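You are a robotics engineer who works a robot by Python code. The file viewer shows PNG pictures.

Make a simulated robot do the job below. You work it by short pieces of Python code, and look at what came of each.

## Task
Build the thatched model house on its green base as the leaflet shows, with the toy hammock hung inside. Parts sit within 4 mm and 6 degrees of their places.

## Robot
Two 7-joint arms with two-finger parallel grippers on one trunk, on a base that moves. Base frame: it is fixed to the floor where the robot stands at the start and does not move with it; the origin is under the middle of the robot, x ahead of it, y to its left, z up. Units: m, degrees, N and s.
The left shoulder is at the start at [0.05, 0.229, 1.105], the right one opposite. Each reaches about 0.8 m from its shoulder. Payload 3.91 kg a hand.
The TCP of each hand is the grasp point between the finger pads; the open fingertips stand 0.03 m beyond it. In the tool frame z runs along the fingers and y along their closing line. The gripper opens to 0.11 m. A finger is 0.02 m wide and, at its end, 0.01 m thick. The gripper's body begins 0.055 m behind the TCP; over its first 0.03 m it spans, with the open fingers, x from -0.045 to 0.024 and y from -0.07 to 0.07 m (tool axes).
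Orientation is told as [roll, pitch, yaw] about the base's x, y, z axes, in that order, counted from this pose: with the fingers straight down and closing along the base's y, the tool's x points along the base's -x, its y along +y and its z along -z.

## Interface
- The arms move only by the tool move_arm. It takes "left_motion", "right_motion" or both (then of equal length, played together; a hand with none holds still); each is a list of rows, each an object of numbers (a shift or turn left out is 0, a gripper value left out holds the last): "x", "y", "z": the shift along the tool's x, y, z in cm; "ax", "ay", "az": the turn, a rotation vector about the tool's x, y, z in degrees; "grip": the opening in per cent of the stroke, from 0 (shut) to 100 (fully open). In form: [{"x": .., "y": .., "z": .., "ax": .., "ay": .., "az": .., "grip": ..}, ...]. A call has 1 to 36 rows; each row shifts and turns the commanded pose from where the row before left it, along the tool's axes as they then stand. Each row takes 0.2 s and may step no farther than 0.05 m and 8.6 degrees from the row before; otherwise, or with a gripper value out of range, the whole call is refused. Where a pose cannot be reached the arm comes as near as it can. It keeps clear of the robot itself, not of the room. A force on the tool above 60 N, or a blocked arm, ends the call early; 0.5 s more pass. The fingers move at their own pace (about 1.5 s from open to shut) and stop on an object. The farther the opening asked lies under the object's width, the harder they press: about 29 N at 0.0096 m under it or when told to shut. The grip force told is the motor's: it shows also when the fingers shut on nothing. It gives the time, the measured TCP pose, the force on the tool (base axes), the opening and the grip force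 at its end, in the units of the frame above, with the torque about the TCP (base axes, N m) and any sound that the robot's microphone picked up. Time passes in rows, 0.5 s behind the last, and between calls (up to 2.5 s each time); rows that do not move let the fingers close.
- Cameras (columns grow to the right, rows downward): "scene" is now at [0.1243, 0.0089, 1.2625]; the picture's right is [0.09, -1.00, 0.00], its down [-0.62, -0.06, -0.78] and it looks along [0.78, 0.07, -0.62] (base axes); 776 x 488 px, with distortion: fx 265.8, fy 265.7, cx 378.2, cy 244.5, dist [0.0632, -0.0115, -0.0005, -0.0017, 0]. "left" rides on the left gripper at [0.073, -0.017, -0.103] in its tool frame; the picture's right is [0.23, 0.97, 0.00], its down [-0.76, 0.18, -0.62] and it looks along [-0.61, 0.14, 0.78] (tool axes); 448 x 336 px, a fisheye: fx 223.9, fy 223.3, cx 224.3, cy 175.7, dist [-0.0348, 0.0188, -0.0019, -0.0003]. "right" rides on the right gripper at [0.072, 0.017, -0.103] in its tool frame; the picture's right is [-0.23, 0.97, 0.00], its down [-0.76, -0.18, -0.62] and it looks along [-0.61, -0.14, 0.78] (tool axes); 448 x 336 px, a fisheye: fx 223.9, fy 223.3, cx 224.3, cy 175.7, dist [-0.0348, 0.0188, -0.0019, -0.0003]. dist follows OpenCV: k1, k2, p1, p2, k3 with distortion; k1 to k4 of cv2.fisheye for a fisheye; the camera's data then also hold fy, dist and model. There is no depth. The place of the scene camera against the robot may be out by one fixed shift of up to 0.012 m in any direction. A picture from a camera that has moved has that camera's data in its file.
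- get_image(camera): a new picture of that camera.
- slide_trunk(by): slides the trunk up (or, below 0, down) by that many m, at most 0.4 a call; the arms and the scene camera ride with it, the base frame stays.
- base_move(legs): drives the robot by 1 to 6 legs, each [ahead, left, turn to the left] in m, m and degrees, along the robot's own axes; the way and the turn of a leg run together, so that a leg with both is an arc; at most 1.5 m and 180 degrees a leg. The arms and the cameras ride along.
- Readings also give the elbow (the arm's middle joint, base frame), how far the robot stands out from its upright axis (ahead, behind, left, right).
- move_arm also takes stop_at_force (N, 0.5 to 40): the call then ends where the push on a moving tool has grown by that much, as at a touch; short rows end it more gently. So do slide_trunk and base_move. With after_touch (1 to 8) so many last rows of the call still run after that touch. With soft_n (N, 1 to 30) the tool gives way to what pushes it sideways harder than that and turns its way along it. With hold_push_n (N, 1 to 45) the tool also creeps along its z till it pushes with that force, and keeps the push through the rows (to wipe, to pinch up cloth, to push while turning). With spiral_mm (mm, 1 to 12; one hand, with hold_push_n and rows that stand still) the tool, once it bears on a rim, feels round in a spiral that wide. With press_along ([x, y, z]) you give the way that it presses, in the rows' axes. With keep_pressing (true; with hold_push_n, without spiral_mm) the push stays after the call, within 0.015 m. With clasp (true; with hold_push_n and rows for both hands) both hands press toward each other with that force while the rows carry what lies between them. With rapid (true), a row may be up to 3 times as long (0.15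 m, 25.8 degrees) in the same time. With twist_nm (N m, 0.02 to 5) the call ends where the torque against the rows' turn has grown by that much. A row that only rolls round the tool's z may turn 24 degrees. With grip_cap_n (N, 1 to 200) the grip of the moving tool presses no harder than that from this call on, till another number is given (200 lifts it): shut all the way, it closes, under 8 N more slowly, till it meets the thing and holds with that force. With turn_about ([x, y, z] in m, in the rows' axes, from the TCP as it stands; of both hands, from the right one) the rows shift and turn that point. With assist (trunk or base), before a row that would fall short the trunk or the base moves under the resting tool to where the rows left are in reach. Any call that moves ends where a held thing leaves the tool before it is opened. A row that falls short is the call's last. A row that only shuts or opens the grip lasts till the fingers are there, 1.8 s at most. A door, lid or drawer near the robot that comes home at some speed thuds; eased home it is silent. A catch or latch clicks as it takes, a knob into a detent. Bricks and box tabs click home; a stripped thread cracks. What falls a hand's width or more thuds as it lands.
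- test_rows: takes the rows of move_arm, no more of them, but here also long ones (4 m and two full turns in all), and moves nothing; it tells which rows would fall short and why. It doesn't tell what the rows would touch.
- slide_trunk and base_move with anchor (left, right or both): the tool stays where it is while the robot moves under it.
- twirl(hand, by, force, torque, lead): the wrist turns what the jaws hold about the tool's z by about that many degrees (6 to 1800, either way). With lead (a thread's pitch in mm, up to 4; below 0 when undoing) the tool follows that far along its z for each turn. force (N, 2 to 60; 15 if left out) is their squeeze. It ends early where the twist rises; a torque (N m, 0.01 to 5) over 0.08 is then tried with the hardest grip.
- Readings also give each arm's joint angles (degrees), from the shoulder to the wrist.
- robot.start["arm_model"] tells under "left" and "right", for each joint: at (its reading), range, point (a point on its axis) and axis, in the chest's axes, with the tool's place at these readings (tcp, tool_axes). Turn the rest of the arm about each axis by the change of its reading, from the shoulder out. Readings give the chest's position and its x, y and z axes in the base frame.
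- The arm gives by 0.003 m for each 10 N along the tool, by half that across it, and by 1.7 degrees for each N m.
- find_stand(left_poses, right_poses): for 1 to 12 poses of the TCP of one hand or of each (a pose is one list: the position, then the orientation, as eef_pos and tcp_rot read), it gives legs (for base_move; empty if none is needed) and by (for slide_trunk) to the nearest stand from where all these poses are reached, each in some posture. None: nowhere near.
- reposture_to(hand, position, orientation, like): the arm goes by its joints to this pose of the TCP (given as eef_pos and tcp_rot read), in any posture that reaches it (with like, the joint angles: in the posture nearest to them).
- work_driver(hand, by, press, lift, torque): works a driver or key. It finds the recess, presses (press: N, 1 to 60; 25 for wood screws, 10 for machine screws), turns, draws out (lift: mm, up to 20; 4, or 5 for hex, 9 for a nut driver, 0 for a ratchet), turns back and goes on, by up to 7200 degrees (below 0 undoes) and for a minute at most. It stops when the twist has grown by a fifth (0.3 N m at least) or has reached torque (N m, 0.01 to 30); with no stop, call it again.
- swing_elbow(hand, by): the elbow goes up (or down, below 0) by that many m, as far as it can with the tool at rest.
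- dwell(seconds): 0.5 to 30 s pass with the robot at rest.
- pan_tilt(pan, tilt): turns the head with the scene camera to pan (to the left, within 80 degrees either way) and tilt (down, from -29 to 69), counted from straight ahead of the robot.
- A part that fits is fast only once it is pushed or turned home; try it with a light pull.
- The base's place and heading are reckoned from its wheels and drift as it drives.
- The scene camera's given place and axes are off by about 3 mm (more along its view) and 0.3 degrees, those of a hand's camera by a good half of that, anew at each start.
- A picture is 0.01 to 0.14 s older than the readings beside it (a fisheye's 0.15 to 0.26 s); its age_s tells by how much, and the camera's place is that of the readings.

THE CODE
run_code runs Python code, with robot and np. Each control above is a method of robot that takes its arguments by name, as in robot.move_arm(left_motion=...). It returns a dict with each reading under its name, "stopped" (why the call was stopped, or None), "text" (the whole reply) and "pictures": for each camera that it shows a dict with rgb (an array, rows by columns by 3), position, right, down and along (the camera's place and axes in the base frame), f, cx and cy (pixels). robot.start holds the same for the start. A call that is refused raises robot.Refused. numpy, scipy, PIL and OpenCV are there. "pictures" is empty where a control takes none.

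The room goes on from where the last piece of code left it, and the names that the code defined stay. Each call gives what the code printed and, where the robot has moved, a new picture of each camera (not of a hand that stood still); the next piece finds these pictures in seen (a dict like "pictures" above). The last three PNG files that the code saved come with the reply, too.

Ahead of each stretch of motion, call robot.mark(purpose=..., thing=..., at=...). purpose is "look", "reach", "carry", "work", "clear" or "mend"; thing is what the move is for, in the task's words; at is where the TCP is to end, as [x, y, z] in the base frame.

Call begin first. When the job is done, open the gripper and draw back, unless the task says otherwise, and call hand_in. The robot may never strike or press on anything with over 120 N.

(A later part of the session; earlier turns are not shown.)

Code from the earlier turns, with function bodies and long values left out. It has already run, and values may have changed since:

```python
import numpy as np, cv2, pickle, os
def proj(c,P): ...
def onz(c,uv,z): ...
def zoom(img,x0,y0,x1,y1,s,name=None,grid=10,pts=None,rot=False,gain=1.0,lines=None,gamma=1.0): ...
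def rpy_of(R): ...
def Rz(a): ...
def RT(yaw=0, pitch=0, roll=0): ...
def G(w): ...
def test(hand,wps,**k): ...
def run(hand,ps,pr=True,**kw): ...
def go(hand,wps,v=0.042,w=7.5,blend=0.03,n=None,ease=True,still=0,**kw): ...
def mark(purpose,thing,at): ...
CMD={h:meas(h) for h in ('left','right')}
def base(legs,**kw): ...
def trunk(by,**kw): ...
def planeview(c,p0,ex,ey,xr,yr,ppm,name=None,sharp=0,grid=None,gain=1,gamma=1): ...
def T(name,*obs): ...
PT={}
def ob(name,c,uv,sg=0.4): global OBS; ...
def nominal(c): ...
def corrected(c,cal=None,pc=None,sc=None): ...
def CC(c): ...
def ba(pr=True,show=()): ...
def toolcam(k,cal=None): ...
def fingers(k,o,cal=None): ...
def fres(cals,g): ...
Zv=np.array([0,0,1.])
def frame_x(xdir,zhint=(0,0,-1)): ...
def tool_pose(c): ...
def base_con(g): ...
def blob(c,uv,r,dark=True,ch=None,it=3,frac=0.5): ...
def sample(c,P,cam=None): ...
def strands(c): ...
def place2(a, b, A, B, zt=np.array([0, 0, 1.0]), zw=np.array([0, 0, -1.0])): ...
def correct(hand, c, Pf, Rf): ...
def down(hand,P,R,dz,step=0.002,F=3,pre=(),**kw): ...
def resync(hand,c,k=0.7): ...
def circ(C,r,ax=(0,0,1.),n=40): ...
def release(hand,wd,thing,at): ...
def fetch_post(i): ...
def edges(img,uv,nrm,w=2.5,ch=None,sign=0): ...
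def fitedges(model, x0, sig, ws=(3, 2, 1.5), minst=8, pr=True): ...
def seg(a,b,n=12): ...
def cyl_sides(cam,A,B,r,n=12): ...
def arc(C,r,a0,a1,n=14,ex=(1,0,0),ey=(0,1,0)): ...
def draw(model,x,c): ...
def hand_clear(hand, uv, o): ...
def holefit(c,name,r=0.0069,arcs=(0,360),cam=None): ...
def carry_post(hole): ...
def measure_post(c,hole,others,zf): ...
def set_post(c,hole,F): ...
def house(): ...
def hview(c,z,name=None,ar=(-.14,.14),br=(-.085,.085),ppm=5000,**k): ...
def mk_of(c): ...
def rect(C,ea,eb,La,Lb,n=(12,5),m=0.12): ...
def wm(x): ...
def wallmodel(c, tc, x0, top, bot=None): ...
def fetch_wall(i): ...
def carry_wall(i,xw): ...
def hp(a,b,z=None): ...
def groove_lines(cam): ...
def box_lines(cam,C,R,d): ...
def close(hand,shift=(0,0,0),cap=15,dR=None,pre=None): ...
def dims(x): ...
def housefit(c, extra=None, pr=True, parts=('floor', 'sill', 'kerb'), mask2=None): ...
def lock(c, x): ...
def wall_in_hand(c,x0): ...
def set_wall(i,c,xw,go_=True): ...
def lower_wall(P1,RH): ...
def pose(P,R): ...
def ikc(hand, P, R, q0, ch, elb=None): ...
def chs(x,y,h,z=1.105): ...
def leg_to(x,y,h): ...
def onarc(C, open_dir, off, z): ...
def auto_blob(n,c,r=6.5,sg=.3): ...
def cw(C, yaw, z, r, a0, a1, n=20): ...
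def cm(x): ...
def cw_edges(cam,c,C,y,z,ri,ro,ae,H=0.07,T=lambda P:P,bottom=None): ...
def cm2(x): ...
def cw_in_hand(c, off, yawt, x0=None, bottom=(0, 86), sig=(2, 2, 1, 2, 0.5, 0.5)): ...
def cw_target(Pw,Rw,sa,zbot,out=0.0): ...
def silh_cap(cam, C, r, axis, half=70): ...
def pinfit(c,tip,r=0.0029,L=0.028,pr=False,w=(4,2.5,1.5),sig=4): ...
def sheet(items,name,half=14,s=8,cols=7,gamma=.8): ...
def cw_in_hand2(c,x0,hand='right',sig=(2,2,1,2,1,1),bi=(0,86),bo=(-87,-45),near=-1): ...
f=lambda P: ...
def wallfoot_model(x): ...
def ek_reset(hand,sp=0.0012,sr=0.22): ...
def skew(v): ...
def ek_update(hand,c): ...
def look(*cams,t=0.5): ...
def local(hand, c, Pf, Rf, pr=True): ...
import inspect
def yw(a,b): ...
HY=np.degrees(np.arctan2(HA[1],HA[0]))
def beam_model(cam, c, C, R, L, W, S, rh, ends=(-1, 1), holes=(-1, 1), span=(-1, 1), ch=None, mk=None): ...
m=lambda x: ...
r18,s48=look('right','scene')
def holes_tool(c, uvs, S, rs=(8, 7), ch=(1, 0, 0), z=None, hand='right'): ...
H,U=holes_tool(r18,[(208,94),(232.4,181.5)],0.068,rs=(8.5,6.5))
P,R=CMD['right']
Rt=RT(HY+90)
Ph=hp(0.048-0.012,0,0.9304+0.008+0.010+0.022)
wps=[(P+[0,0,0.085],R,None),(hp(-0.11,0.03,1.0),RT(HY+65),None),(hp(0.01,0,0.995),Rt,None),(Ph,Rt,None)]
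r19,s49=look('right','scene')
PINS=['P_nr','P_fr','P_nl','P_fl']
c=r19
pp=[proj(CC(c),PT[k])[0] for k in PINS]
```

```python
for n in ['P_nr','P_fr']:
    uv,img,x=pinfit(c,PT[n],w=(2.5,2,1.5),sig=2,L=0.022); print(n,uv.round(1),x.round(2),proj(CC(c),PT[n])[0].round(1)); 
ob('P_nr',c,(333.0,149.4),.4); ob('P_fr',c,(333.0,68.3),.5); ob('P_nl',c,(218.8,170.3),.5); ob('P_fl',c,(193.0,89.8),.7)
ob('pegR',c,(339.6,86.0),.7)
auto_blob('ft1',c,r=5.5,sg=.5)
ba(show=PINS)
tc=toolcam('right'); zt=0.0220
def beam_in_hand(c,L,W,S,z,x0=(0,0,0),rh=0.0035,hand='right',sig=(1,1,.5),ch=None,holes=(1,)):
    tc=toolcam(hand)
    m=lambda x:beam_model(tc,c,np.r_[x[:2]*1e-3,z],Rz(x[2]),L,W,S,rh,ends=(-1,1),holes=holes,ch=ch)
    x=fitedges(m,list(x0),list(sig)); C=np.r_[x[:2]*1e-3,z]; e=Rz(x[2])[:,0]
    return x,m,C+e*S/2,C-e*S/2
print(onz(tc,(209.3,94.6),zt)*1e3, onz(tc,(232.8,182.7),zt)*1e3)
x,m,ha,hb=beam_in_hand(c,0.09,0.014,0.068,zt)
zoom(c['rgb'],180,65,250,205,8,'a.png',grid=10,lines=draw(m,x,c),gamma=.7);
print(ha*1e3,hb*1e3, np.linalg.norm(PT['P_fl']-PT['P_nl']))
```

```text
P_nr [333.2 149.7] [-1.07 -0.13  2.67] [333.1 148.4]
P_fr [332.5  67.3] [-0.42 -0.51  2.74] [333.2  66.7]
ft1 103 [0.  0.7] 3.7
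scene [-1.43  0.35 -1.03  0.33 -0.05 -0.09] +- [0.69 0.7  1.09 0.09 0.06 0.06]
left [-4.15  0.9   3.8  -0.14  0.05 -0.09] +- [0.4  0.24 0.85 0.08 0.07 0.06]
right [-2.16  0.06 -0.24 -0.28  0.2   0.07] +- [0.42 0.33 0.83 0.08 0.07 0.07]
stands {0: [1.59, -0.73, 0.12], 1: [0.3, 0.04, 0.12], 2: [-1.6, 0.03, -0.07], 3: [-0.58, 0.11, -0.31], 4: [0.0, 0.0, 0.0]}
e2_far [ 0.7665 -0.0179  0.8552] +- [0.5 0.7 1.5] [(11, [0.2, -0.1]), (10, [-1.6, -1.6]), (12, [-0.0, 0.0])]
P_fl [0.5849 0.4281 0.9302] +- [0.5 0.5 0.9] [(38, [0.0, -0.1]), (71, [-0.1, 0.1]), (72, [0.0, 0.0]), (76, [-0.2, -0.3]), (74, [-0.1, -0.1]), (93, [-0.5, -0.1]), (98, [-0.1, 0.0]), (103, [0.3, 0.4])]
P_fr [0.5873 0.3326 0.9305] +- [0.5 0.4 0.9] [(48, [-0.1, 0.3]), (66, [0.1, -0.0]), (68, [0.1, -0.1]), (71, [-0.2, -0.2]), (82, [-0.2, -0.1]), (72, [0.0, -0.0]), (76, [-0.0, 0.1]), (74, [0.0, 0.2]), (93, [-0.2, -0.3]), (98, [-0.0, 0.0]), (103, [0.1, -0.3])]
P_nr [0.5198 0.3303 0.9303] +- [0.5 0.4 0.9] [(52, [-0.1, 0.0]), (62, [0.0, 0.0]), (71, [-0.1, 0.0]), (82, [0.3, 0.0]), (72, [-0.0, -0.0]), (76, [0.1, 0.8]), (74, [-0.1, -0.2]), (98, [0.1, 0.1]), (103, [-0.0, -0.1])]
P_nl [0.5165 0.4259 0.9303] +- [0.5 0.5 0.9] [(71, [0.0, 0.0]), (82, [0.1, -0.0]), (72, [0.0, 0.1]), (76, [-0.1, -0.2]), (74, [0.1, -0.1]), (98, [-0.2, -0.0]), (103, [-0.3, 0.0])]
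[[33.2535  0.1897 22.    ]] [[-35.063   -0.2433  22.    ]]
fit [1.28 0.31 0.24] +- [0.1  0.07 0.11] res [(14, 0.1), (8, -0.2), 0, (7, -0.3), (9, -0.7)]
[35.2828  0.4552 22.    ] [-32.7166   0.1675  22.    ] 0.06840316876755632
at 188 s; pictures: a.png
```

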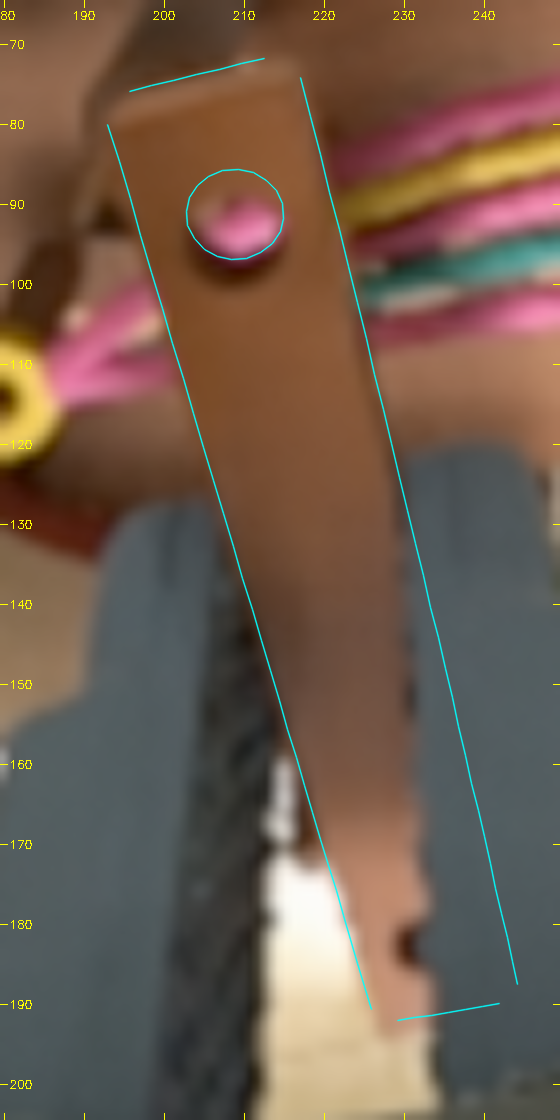

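```python
ha=np.array([33.4,0.2,21.6])*1e-3; hb=np.array([-34.6,0.1,21.6])*1e-3
def onpins(ha,hb,na,nb,ztop):
    A=np.r_[PT[na][:2],ztop]; B=np.r_[PT[nb][:2],ztop]
    return place2(ha,hb,A,B)
Pf,Rf=onpins(ha,hb,'P_fl','P_nl',0.9303+0.010+0.005)
print(Pf,rpy_of(Rf),tool_pose(c)[0])
P,R=local('right',c,Pf,Rf)
mark('carry','tie beam',P-0.036*Zv)
P0=CMD['right'][0]
r=down('right',P,R,0.044,step=0.003,F=3,pre=[((P+P0)/2+0.001*Zv,R,None),(P,R,None)])
r20,s50=look('right','scene')
zoom(r20['rgb'],80,20,380,230,4.5,'a.png',grid=10,pts=[proj(CC(r20),PT[k])[0] for k in PINS])
zoom(s50['rgb'],60,270,260,410,6,'b.png',grid=10,pts=[proj(CC(s50),PT[k])[0] for k in PINS]);
```

```text
[0.5513 0.4272 0.9669] [   0.        0.     -178.1148] [0.5516 0.4155 0.9695]
move by [-0.4 11.6 -2.6] turn [-0.2  -0.53  0.31]
t=192.0 right pos [0.5512 0.426  0.9311] rot [0.3, 0.3, -177.8] d(mm) [0. 0. 0.] da 0.0 F [-0.2, 0.1, -1.1] T [0.01, -0.01, 0.01] open 0.0131 gf 18.8 q [82.4, -7.7, -84.3, 57.9, -100.2, 92.0, 91.0] pic 103
STOPPED stopped in row 17 (right hand): the force on the tool changed by as much as was asked; the commanded pose now lies on the row's line, as far along as the tool got
  | right joints allow a turn about the tool's z of: [80.0, -260.0] | stops so far: 1 | stopped in row 17 (right hand): the force on the tool changed by as much as was asked; the commanded pose now lies on the row's line, as far along as the tool got
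t=192.5 right pos [0.5513 0.426  0.9311] rot [0.4, 0.2, -177.9] d(mm) [ 0.  -1.1  0. ] da 0.3 F [0.2, -0.9, -0.2] T [0.03, -0.03, 0.02] open 0.0131 gf 19.3 q [82.4, -7.6, -84.3, 57.9, -100.2, 92.0, 91.0] pic 103
  | stops so far: 1
at 192 s; pictures: scene, right, a.png, b.png
```

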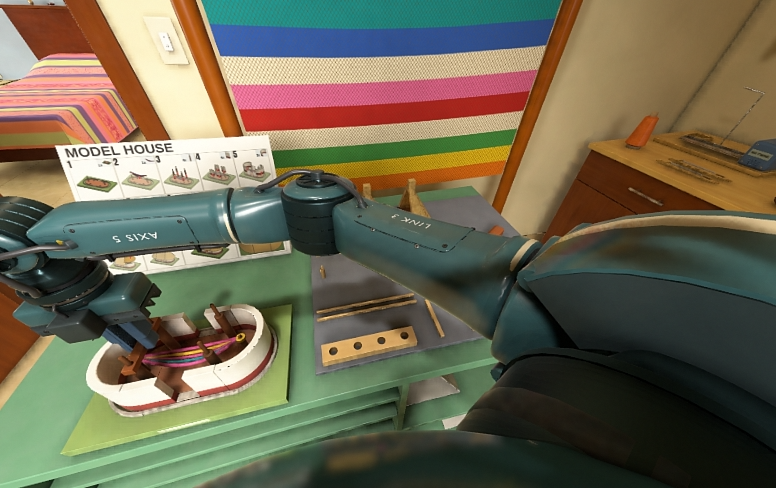

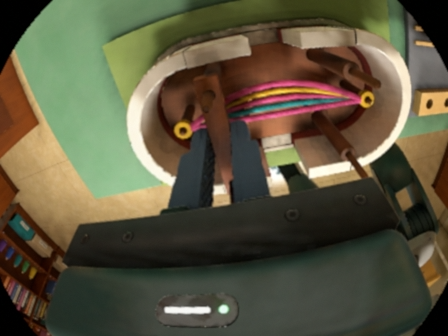

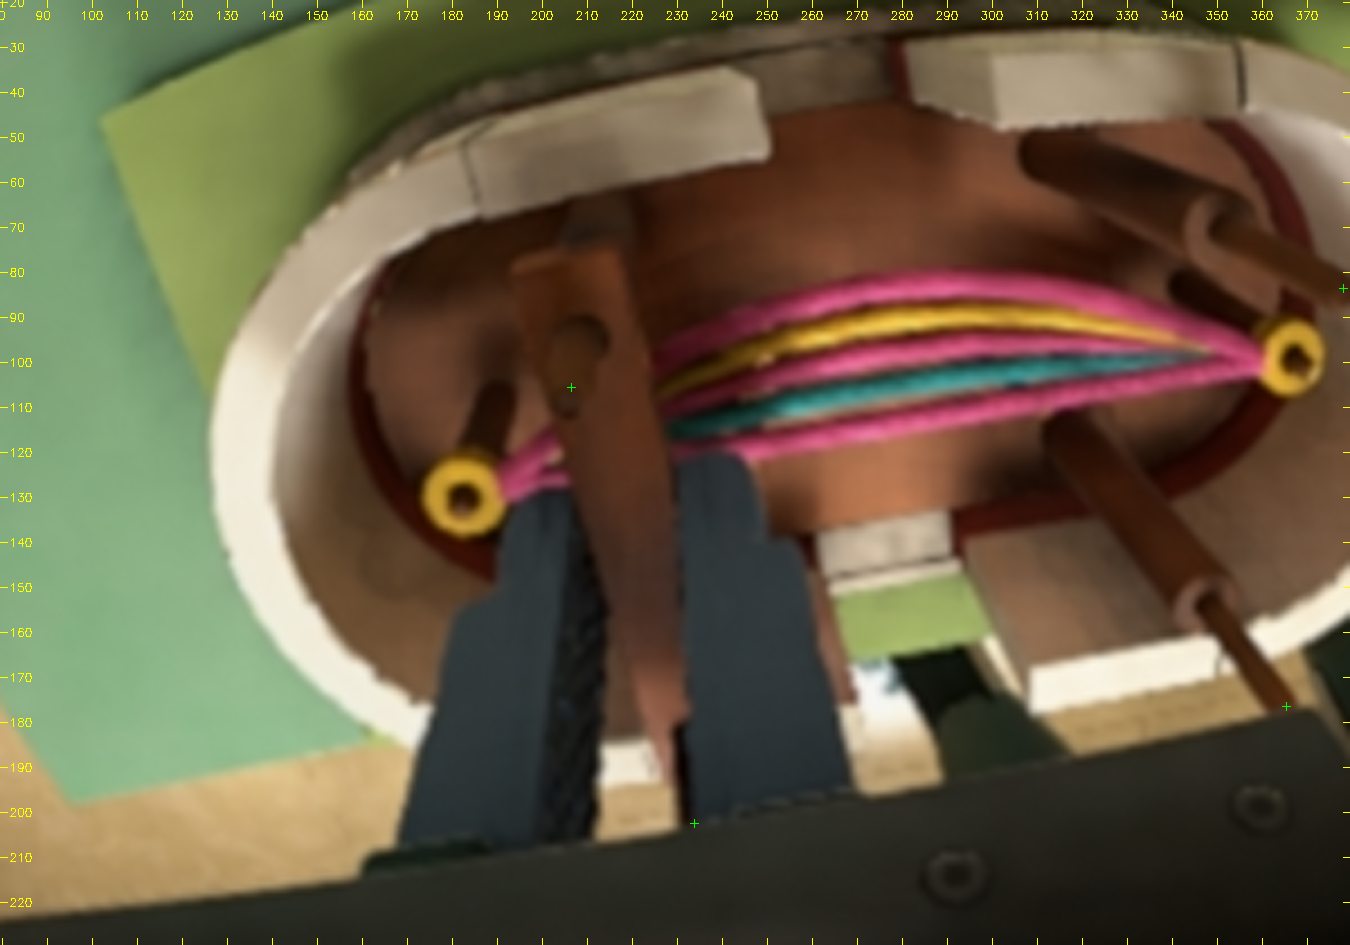

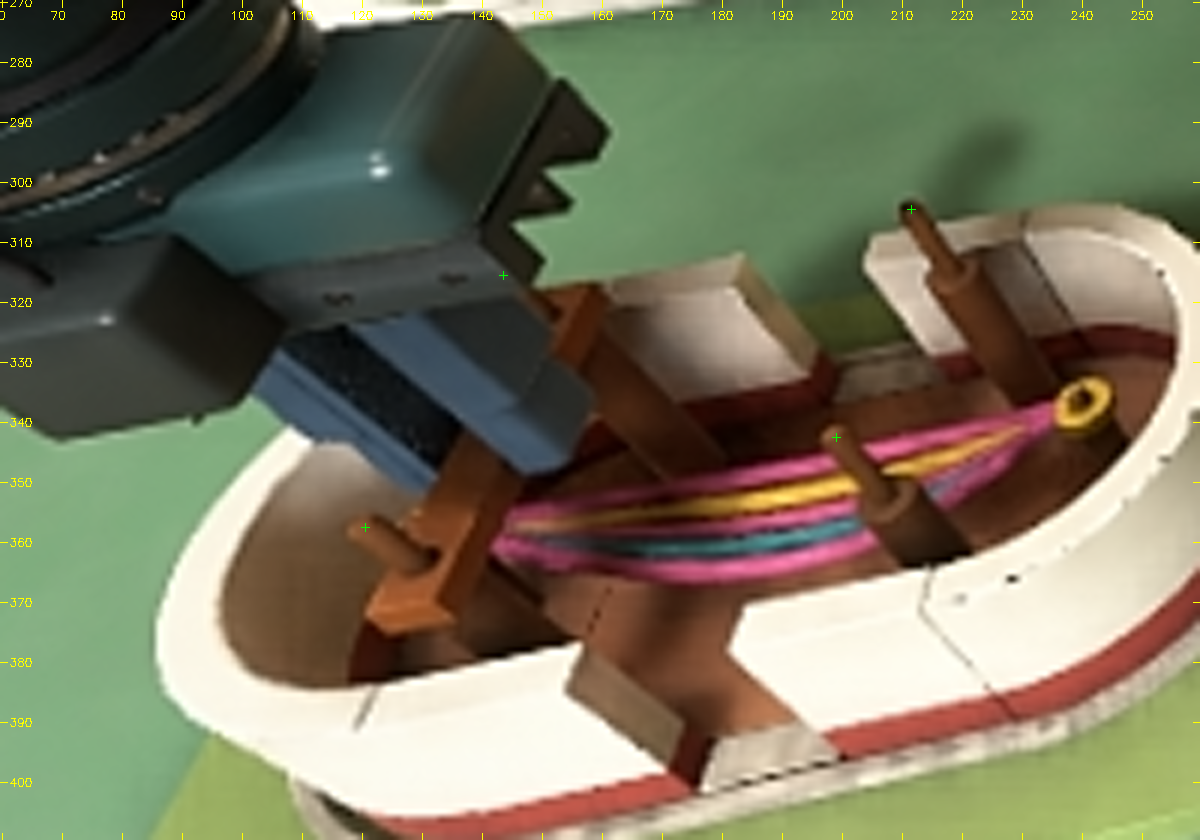

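```python
P,R=CMD['right']
tb1=(PT['tb1a']+PT['tb1b'])/2; y1=yw(PT['tb1a'],PT['tb1b']); print(tb1,y1)
release('right',0.028,'tie beam',P+0.06*Zv)
g=G(0.028)
wps=[(P+0.058*Zv,R,g),(np.array([0.60,0.15,0.99]),RT(165),g),(np.array([0.62,-0.10,0.975]),RT(140),g),(np.array([0.56,-0.29,0.935]),RT(112),g),(np.r_[tb1[:2]+[0.003,0.005],0.895],RT(y1),g),(np.r_[tb1[:2],0.868],RT(y1),g)]
print(test('right',wps)['text'])
mark('reach','tie beam',np.r_[tb1[:2],0.835])
r=go('right',wps)
r21,s51=look('right','scene')
zoom(r21['rgb'],0,0,448,230,3.2,'a.png',grid=50,pts=[proj(CC(r21),PT[k])[0] for k in ['tb1a','tb1b','wp1a','wp1b']])
zoom(s51['rgb'],75,285,295,435,6,'b.png',grid=10,pts=[proj(CC(s51),PT[k])[0] for k in PINS]);
```

```text
[ 0.499  -0.3687  0.811 ] 99.89258906109194
24 rows: every row is in reach
every row is in reach
t=198.4 right pos [ 0.5004 -0.3699  0.8721] rot [0.2, 0.2, 99.8] d(mm) [ 1.4 -1.2  4.1] da 0.3 F [0.2, -0.1, -0.4] T [0.0, 0.01, 0.03] open 0.028 gf 0.1 q [75.0, 136.3, -105.7, 113.7, -90.5, 62.0, 84.1] pic 105
  | right joints allow a turn about the tool's z of: [80.0, -250.0] | stops so far: 1
t=198.9 right pos [ 0.5008 -0.3698  0.8717] rot [0.3, 0.2, 99.9] d(mm) [ 1.8 -1.1  3.7] da 0.4 F [0.3, -0.3, 0.6] T [-0.01, -0.02, 0.0] open 0.028 gf 0.2 q [75.0, 136.2, -105.8, 113.6, -90.5, 62.0, 84.2] pic 105
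  | stops so far: 1
at 199 s; pictures: scene, right, a.png, b.png
```

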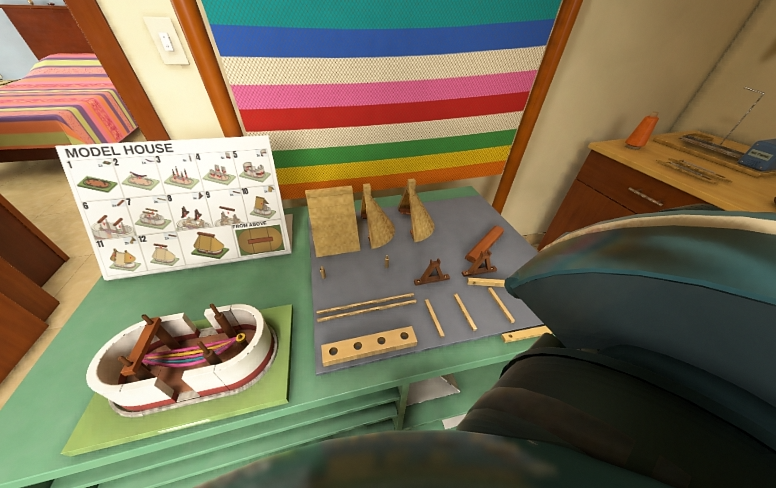

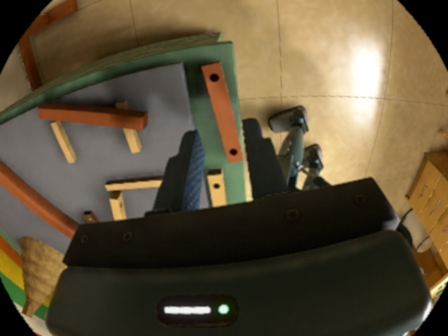

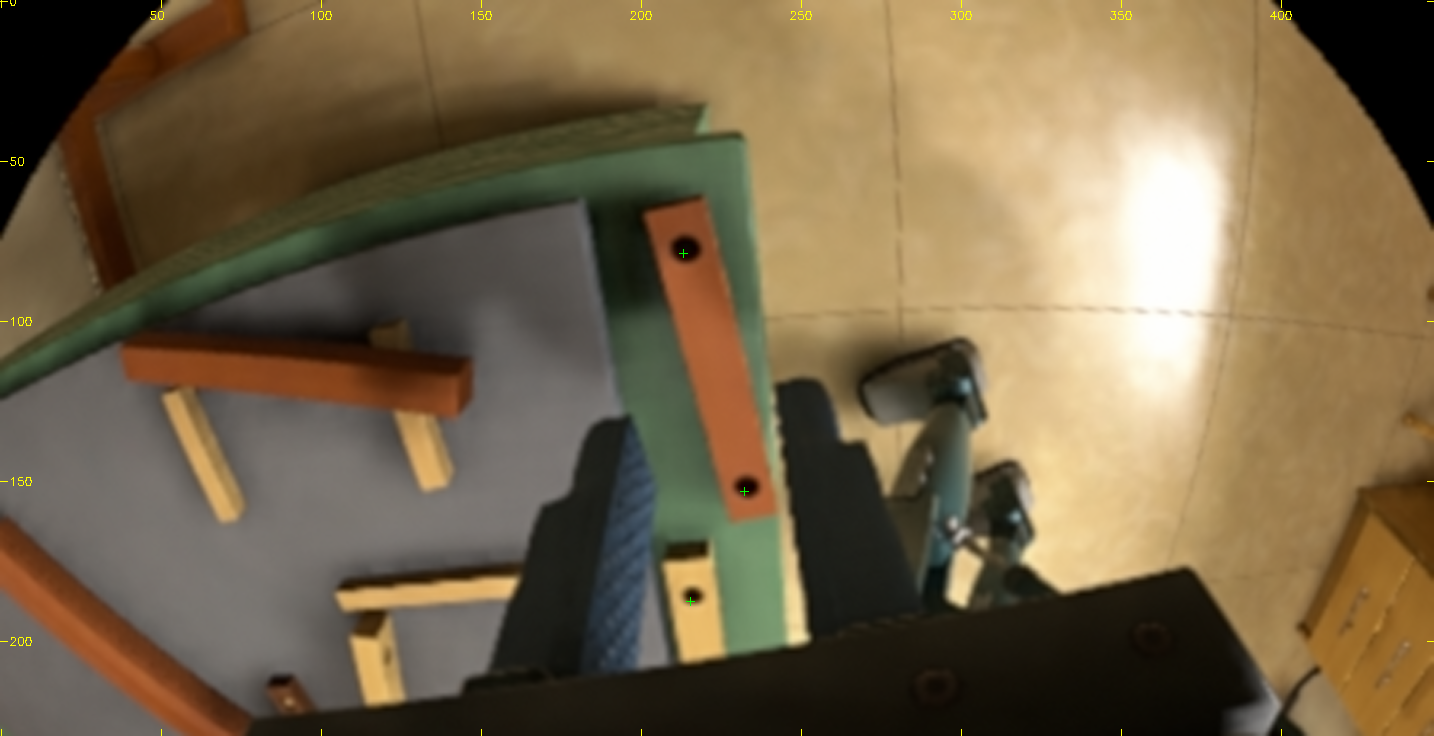

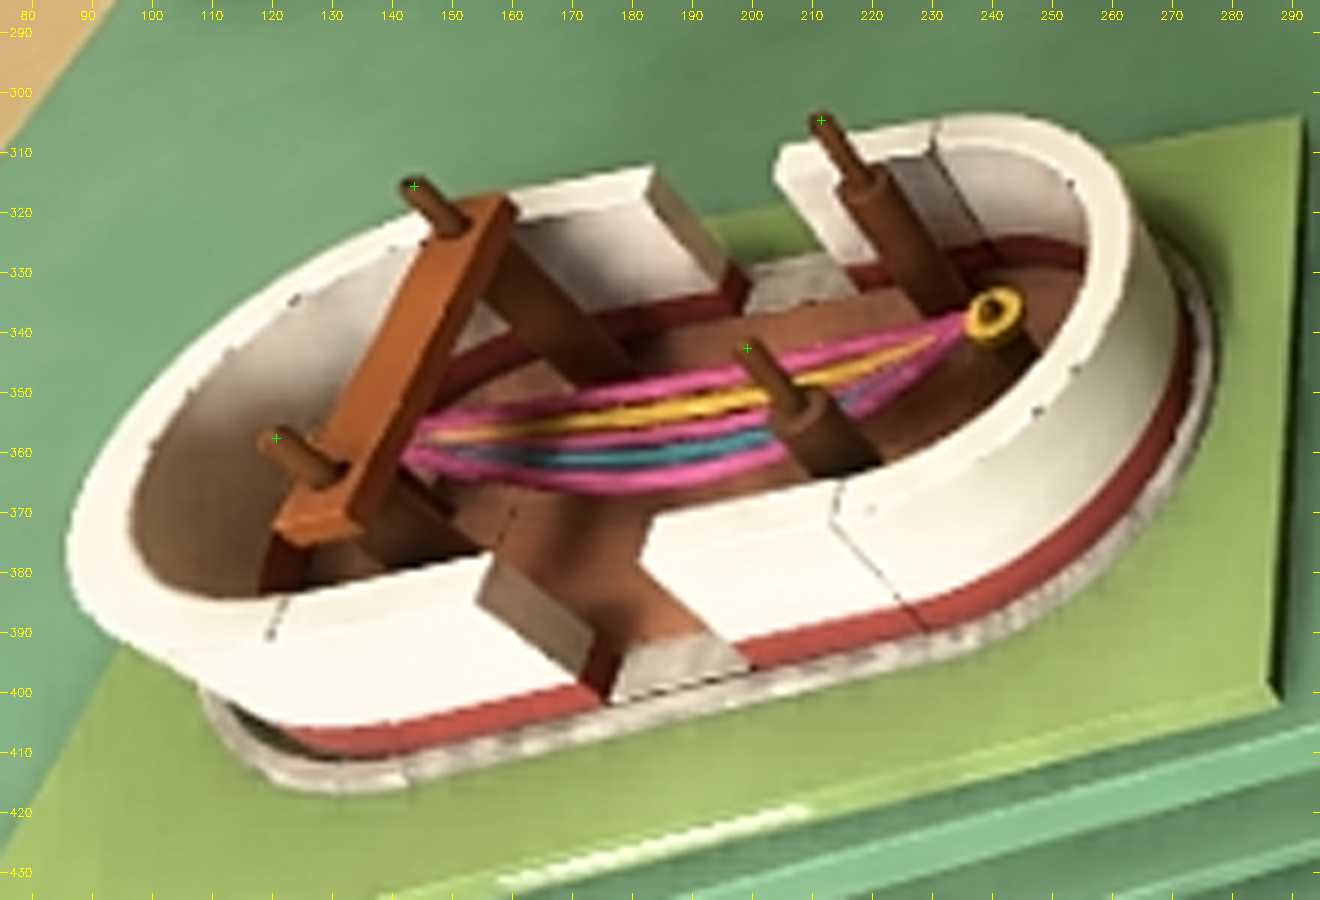

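```python
c=r21
H,U=holes_tool(c,[(213.8,77.3),(233,152)],0.068,rs=(6.5,5.5))
ob('tb1b',c,U[0],.3); ob('tb1a',c,U[1],.3)
uv,_=blob(c,(216.2,185.7),4.5); ob('wp1b',c,uv,.4)
ba(show=('tb1a','tb1b','wp1a','wp1b'))
Ps,Rs=tool_pose(c); Hw=[Ps+Rs@h for h in H]; print(np.round(Hw,4))
cam=CC(c)
for u in [(182.5,63),(188,100),(193,128)]: print('mat edge',onz(cam,u,0.808))
for u in [(232,42),(236,80),(243,150)]: print('table edge',onz(cam,u,0.803))
zoom(c['rgb'],20,90,180,230,8,'a.png',grid=10,gamma=.8);
```

```text
uv [[213.9, 77.2], [233.0, 151.6]] z by spacing 61.9 holes [[34.25, 1.58, 61.91], [-33.75, 1.58, 61.91]]
scene [-1.57  0.36 -0.96  0.33 -0.04 -0.06] +- [0.67 0.69 1.06 0.09 0.06 0.06]
left [-4.07  0.89  3.73 -0.14  0.05 -0.09] +- [0.39 0.24 0.84 0.08 0.07 0.06]
right [-2.06  0.12 -0.35 -0.29  0.18  0.08] +- [0.42 0.32 0.83 0.08 0.07 0.06]
stands {0: [1.11, 0.01, 0.04], 1: [0.08, 0.38, 0.08], 2: [-1.68, 0.18, -0.08], 3: [-0.67, 0.25, -0.32], 4: [0.0, 0.0, 0.0]}
wp1a [ 0.5068 -0.2013  0.8095] +- [0.6 0.6 1.1] [(0, [-0.1, -0.0]), (1, [-0.2, 0.1]), (3, [0.1, -0.0]), (5, [0.2, -0.2]), (73, [-0.0, 0.2])]
wp1b [ 0.5107 -0.2972  0.8095] +- [0.6 0.6 1.1] [(0, [-0.0, 0.2]), (1, [-0.6, -0.0]), (3, [-0.1, -0.0]), (5, [0.0, -0.1]), (73, [-0.1, -0.1]), (107, [-0.1, 0.1])]
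tb1a [ 0.4928 -0.3361  0.81  ] +- [0.5 0.6 1.1] [(0, [-0.0, -0.1]), (1, [-0.0, 0.2]), (3, [0.0, 0.1]), (5, [0.1, -0.2]), (107, [-0.0, -0.0])]
tb1b [ 0.5044 -0.4028  0.81  ] +- [0.5 0.6 1.1] [(3, [-0.0, 0.1]), (5, [0.0, 0.2]), (107, [-0.0, 0.0])]
sp2 [0.7355 0.0047 0.8467] +- [0.5 0.6 1. ] [(7, [0.0, -0.0]), (5, [0.1, 0.6]), (8, [-0.7, -0.2]), (10, [0.1, 0.2]), (11, [-0.0, 0.1]), (99, [0.4, -1.3])]
e2_far [ 0.7664 -0.018   0.8551] +- [0.5 0.6 1.5] [(11, [0.1, -0.1]), (10, [-1.7, -1.7]), (12, [0.0, 0.0])]
[[ 0.5045 -0.4026  0.8093]
 [ 0.4928 -0.3356  0.8093]]
mat edge [[ 0.5268 -0.4158  0.808 ]]
mat edge [[ 0.526  -0.3854  0.808 ]]
mat edge [[ 0.525  -0.3602  0.808 ]]
table edge [[ 0.4897 -0.4287  0.803 ]]
table edge [[ 0.488  -0.3979  0.803 ]]
table edge [[ 0.4836 -0.3328  0.803 ]]
at 199 s; pictures: a.png
```

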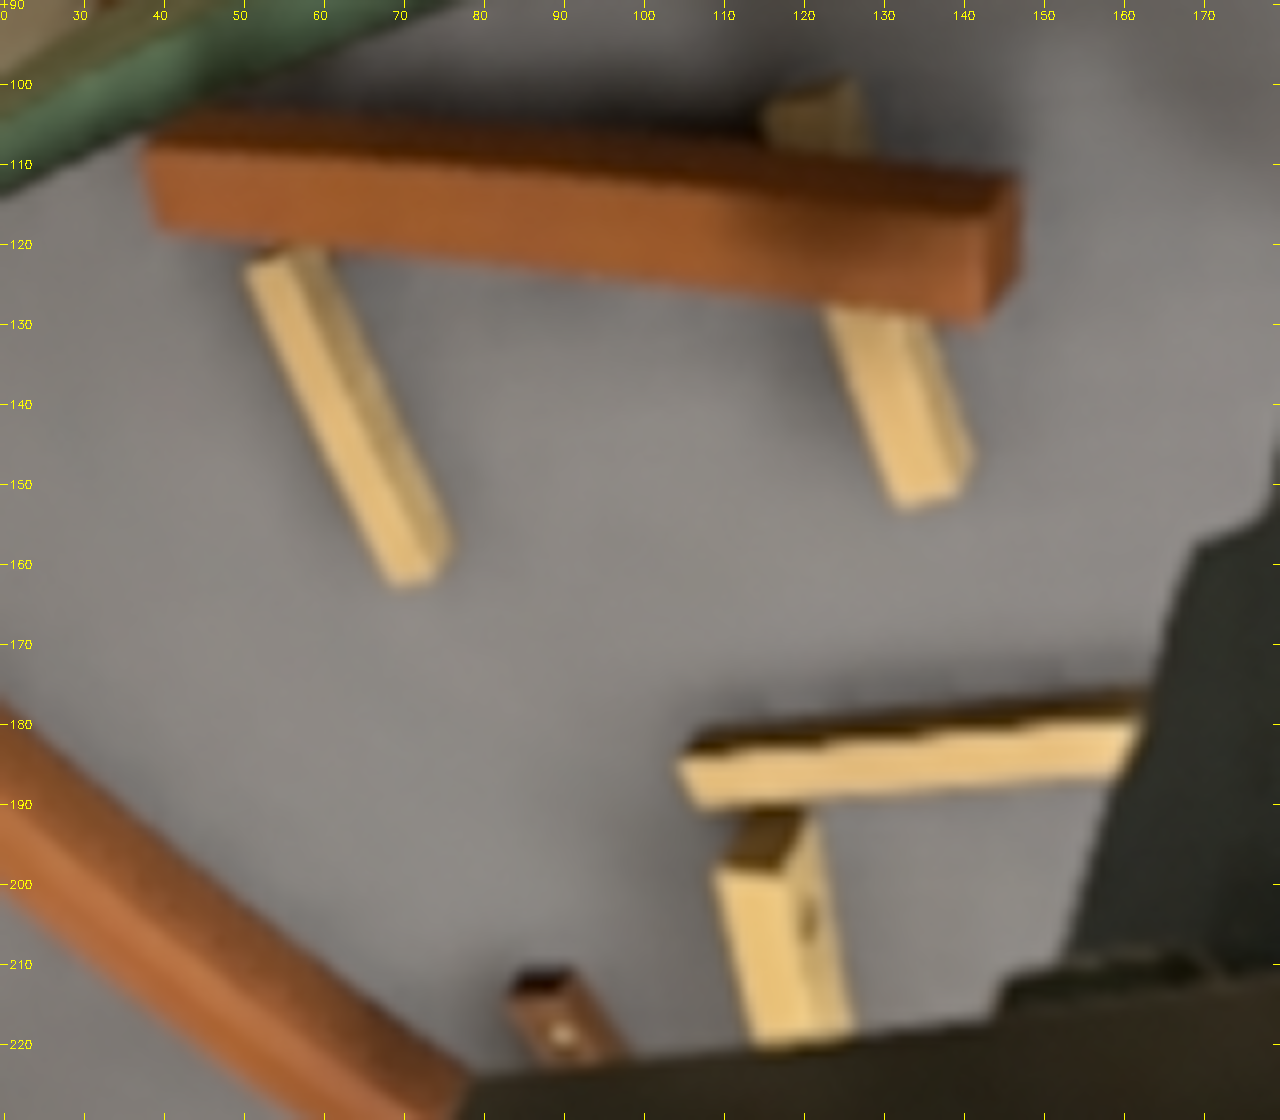

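```python
Cb=np.r_[((Hw[0]+Hw[1])/2)[:2],0.8097+0.0222]; yb=yw(Hw[1],Hw[0])
P,R=local('right',c,Cb,RT(yb))
mark('reach','tie beam',P)
P0=CMD['right'][0]
ps=[(np.r_[P[:2],z],R,G(0.023)) for z in np.linspace(P0[2],P[2],9)[1:]]
r=run('right',ps,stop_at_force=4)
r22,=look('right') if isinstance(look('right',t=0),(list,tuple)) and False else (look('right','scene')[0],)
zoom(r22['rgb'],140,50,310,230,7,'a.png',grid=10,pts=[proj(CC(r22),PT[k])[0] for k in ['tb1a','tb1b']]);
```

```text
move by [ -1.7  -0.6 -39.3] turn [ 0.08 -0.16  0.  ]
t=200.9 right pos [ 0.4996 -0.3698  0.8324] rot [-0.3, -0.1, 100.1] d(mm) [ 1.7 -0.4  1.6] da 0.3 F [0.6, -0.3, 1.4] T [0.01, 0.02, 0.0] open 0.0233 gf 0.1 q [77.3, 133.3, -113.2, 111.0, -93.4, 56.5, 84.9] pic 107
  | right joints allow a turn about the tool's z of: [90.0, -250.0] | stops so far: 1
Traceback (most recent call last):
  File "code110", line 7, in <module>
    r22,=look('right') if isinstance(look('right',t=0),(list,tuple)) and False else (look('right','scene')[0],)
                                     ~~~~^^^^^^^^^^^^^
Refused: 0 is not a number from 0.5 to 30
at 201 s; pictures: scene, right
```

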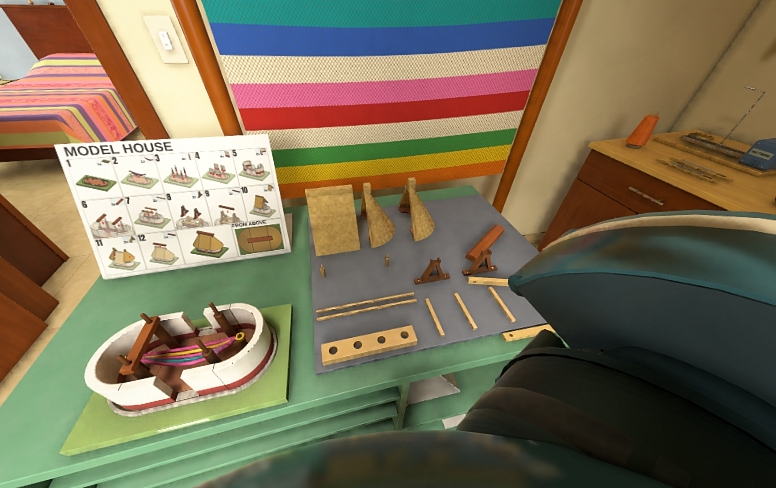

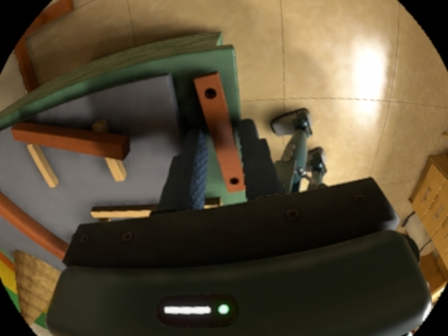

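```python
r22,s52=look('right','scene')
H,U=holes_tool(r22,[(210.5,93.3),(234.3,181)],0.068,rs=(8.5,6.5))
print(tool_pose(r22)[0])
zoom(r22['rgb'],140,50,310,230,7,'a.png',grid=10,pts=U,gamma=.7);
```

```text
t=201.4 right pos [ 0.4994 -0.3697  0.8326] rot [-0.3, -0.1, 100.1] d(mm) [ 1.5 -0.3  1.8] da 0.3 F [0.8, -0.6, -0.1] T [0.02, 0.0, -0.03] open 0.0233 gf 0.0 q [77.3, 133.4, -113.2, 111.0, -93.4, 56.5, 84.9] pic 107
  | stops so far: 1
uv [[210.3, 93.6], [234.2, 181.4]] z by spacing 22.3 holes [[33.69, 0.86, 22.33], [-34.31, 0.93, 22.33]]
[ 0.4988 -0.3698  0.832 ]
at 201 s; pictures: scene, a.png
```

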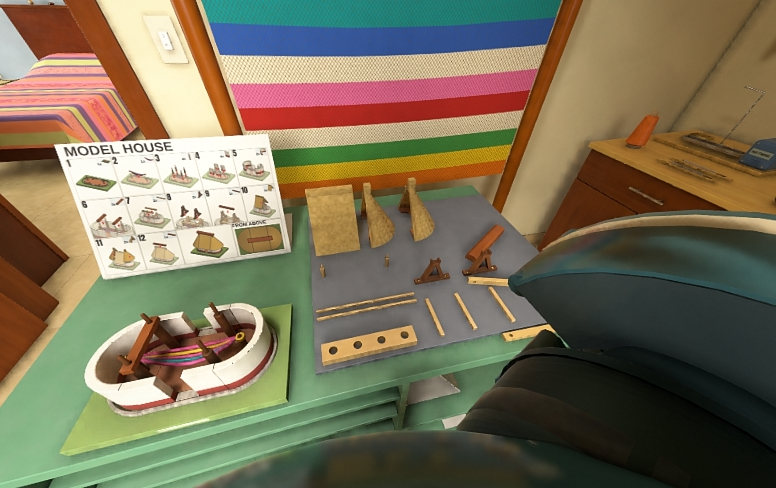

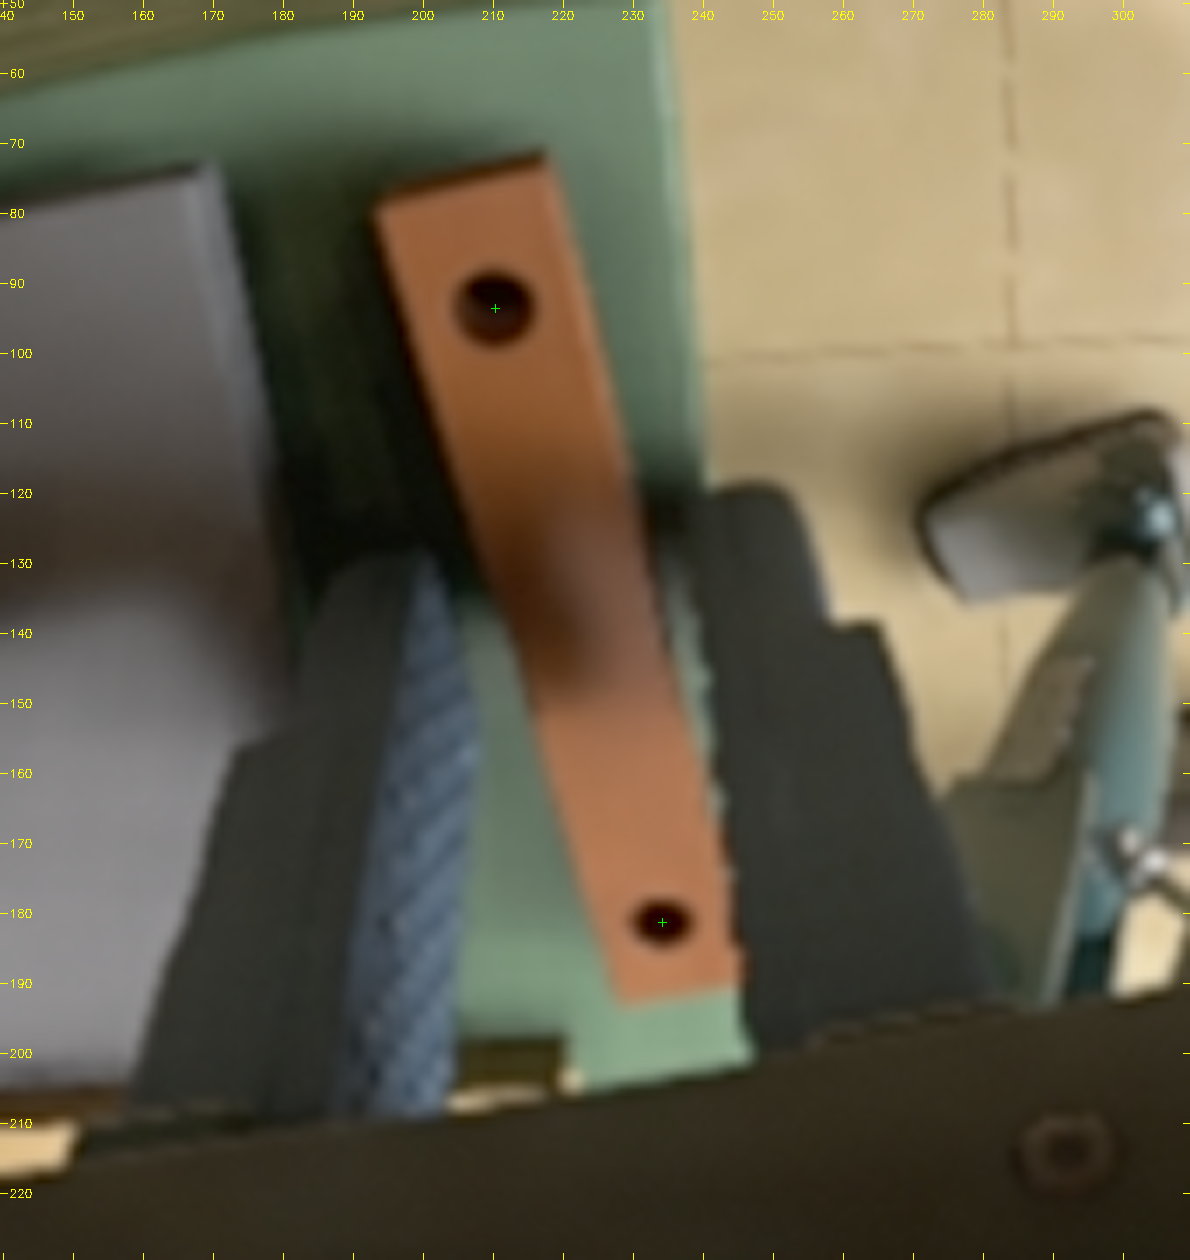

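```python
r=close('right',shift=(0,0.0008,0.0003),cap=20)
P,R=CMD['right']
Rt=RT(HY+90); Ph=hp(-0.048-0.014,0,0.9304+0.009+0.010+0.022)
wps=[(P+[0,0,0.06],R,None),(np.array([0.56,-0.28,0.945]),RT(113),None),(np.array([0.615,-0.09,0.975]),RT(140),None),(np.array([0.59,0.15,0.99]),RT(168),None),(hp(-0.095,0,0.985),Rt,None),(Ph,Rt,None)]
print(test('right',wps)['text'])
mark('carry','tie beam',hp(-0.048,0,0.931))
r=go('right',wps)
r23,s53=look('right','scene')
c=r23; pp=[proj(CC(c),PT[k])[0] for k in PINS+['pegR','pegL']]
zoom(c['rgb'],40,20,340,230,4.5,'a.png',grid=10,pts=pp)
zoom(c['rgb'],175,62,232,112,16,'b.png',grid=5,pts=pp,gamma=0.55)
zoom(c['rgb'],205,150,245,200,16,'c.png',grid=5,pts=pp,gamma=0.7);
```

```text
t=202.5 right pos [ 0.4973 -0.3707  0.8316] rot [-0.3, -0.1, 100.1] d(mm) [-0.1 -1.1  0.6] da 0.3 F [-0.1, -0.5, 0.0] T [0.01, 0.03, 0.01] open 0.0132 gf 19.3 q [77.2, 133.5, -113.2, 111.2, -93.4, 56.4, 84.9] pic 109
  | right joints allow a turn about the tool's z of: [90.0, -250.0] | stops so far: 1
21 rows: every row is in reach
every row is in reach
t=207.2 right pos [0.5539 0.3169 0.9709] rot [-0.1, 0.1, -178.4] d(mm) [-0.6 -0.5 -0.5] da 0.2 F [-0.2, 0.2, 0.3] T [-0.01, -0.01, 0.02] open 0.0132 gf 19.6 q [82.2, 14.1, -78.9, 90.7, -97.7, 99.1, 101.6] pic 109
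  | right joints allow a turn about the tool's z of: [70.0, -270.0] | stops so far: 1
t=207.7 right pos [0.5538 0.3172 0.9709] rot [-0.1, 0.0, -178.5] d(mm) [-0.7 -0.2 -0.5] da 0.3 F [0.4, 0.1, -0.6] T [0.02, 0.01, -0.03] open 0.0132 gf 19.4 q [82.2, 14.1, -78.9, 90.6, -97.7, 99.1, 101.6] pic 109
  | stops so far: 1
at 208 s; pictures: scene, right, a.png, b.png, c.png
```

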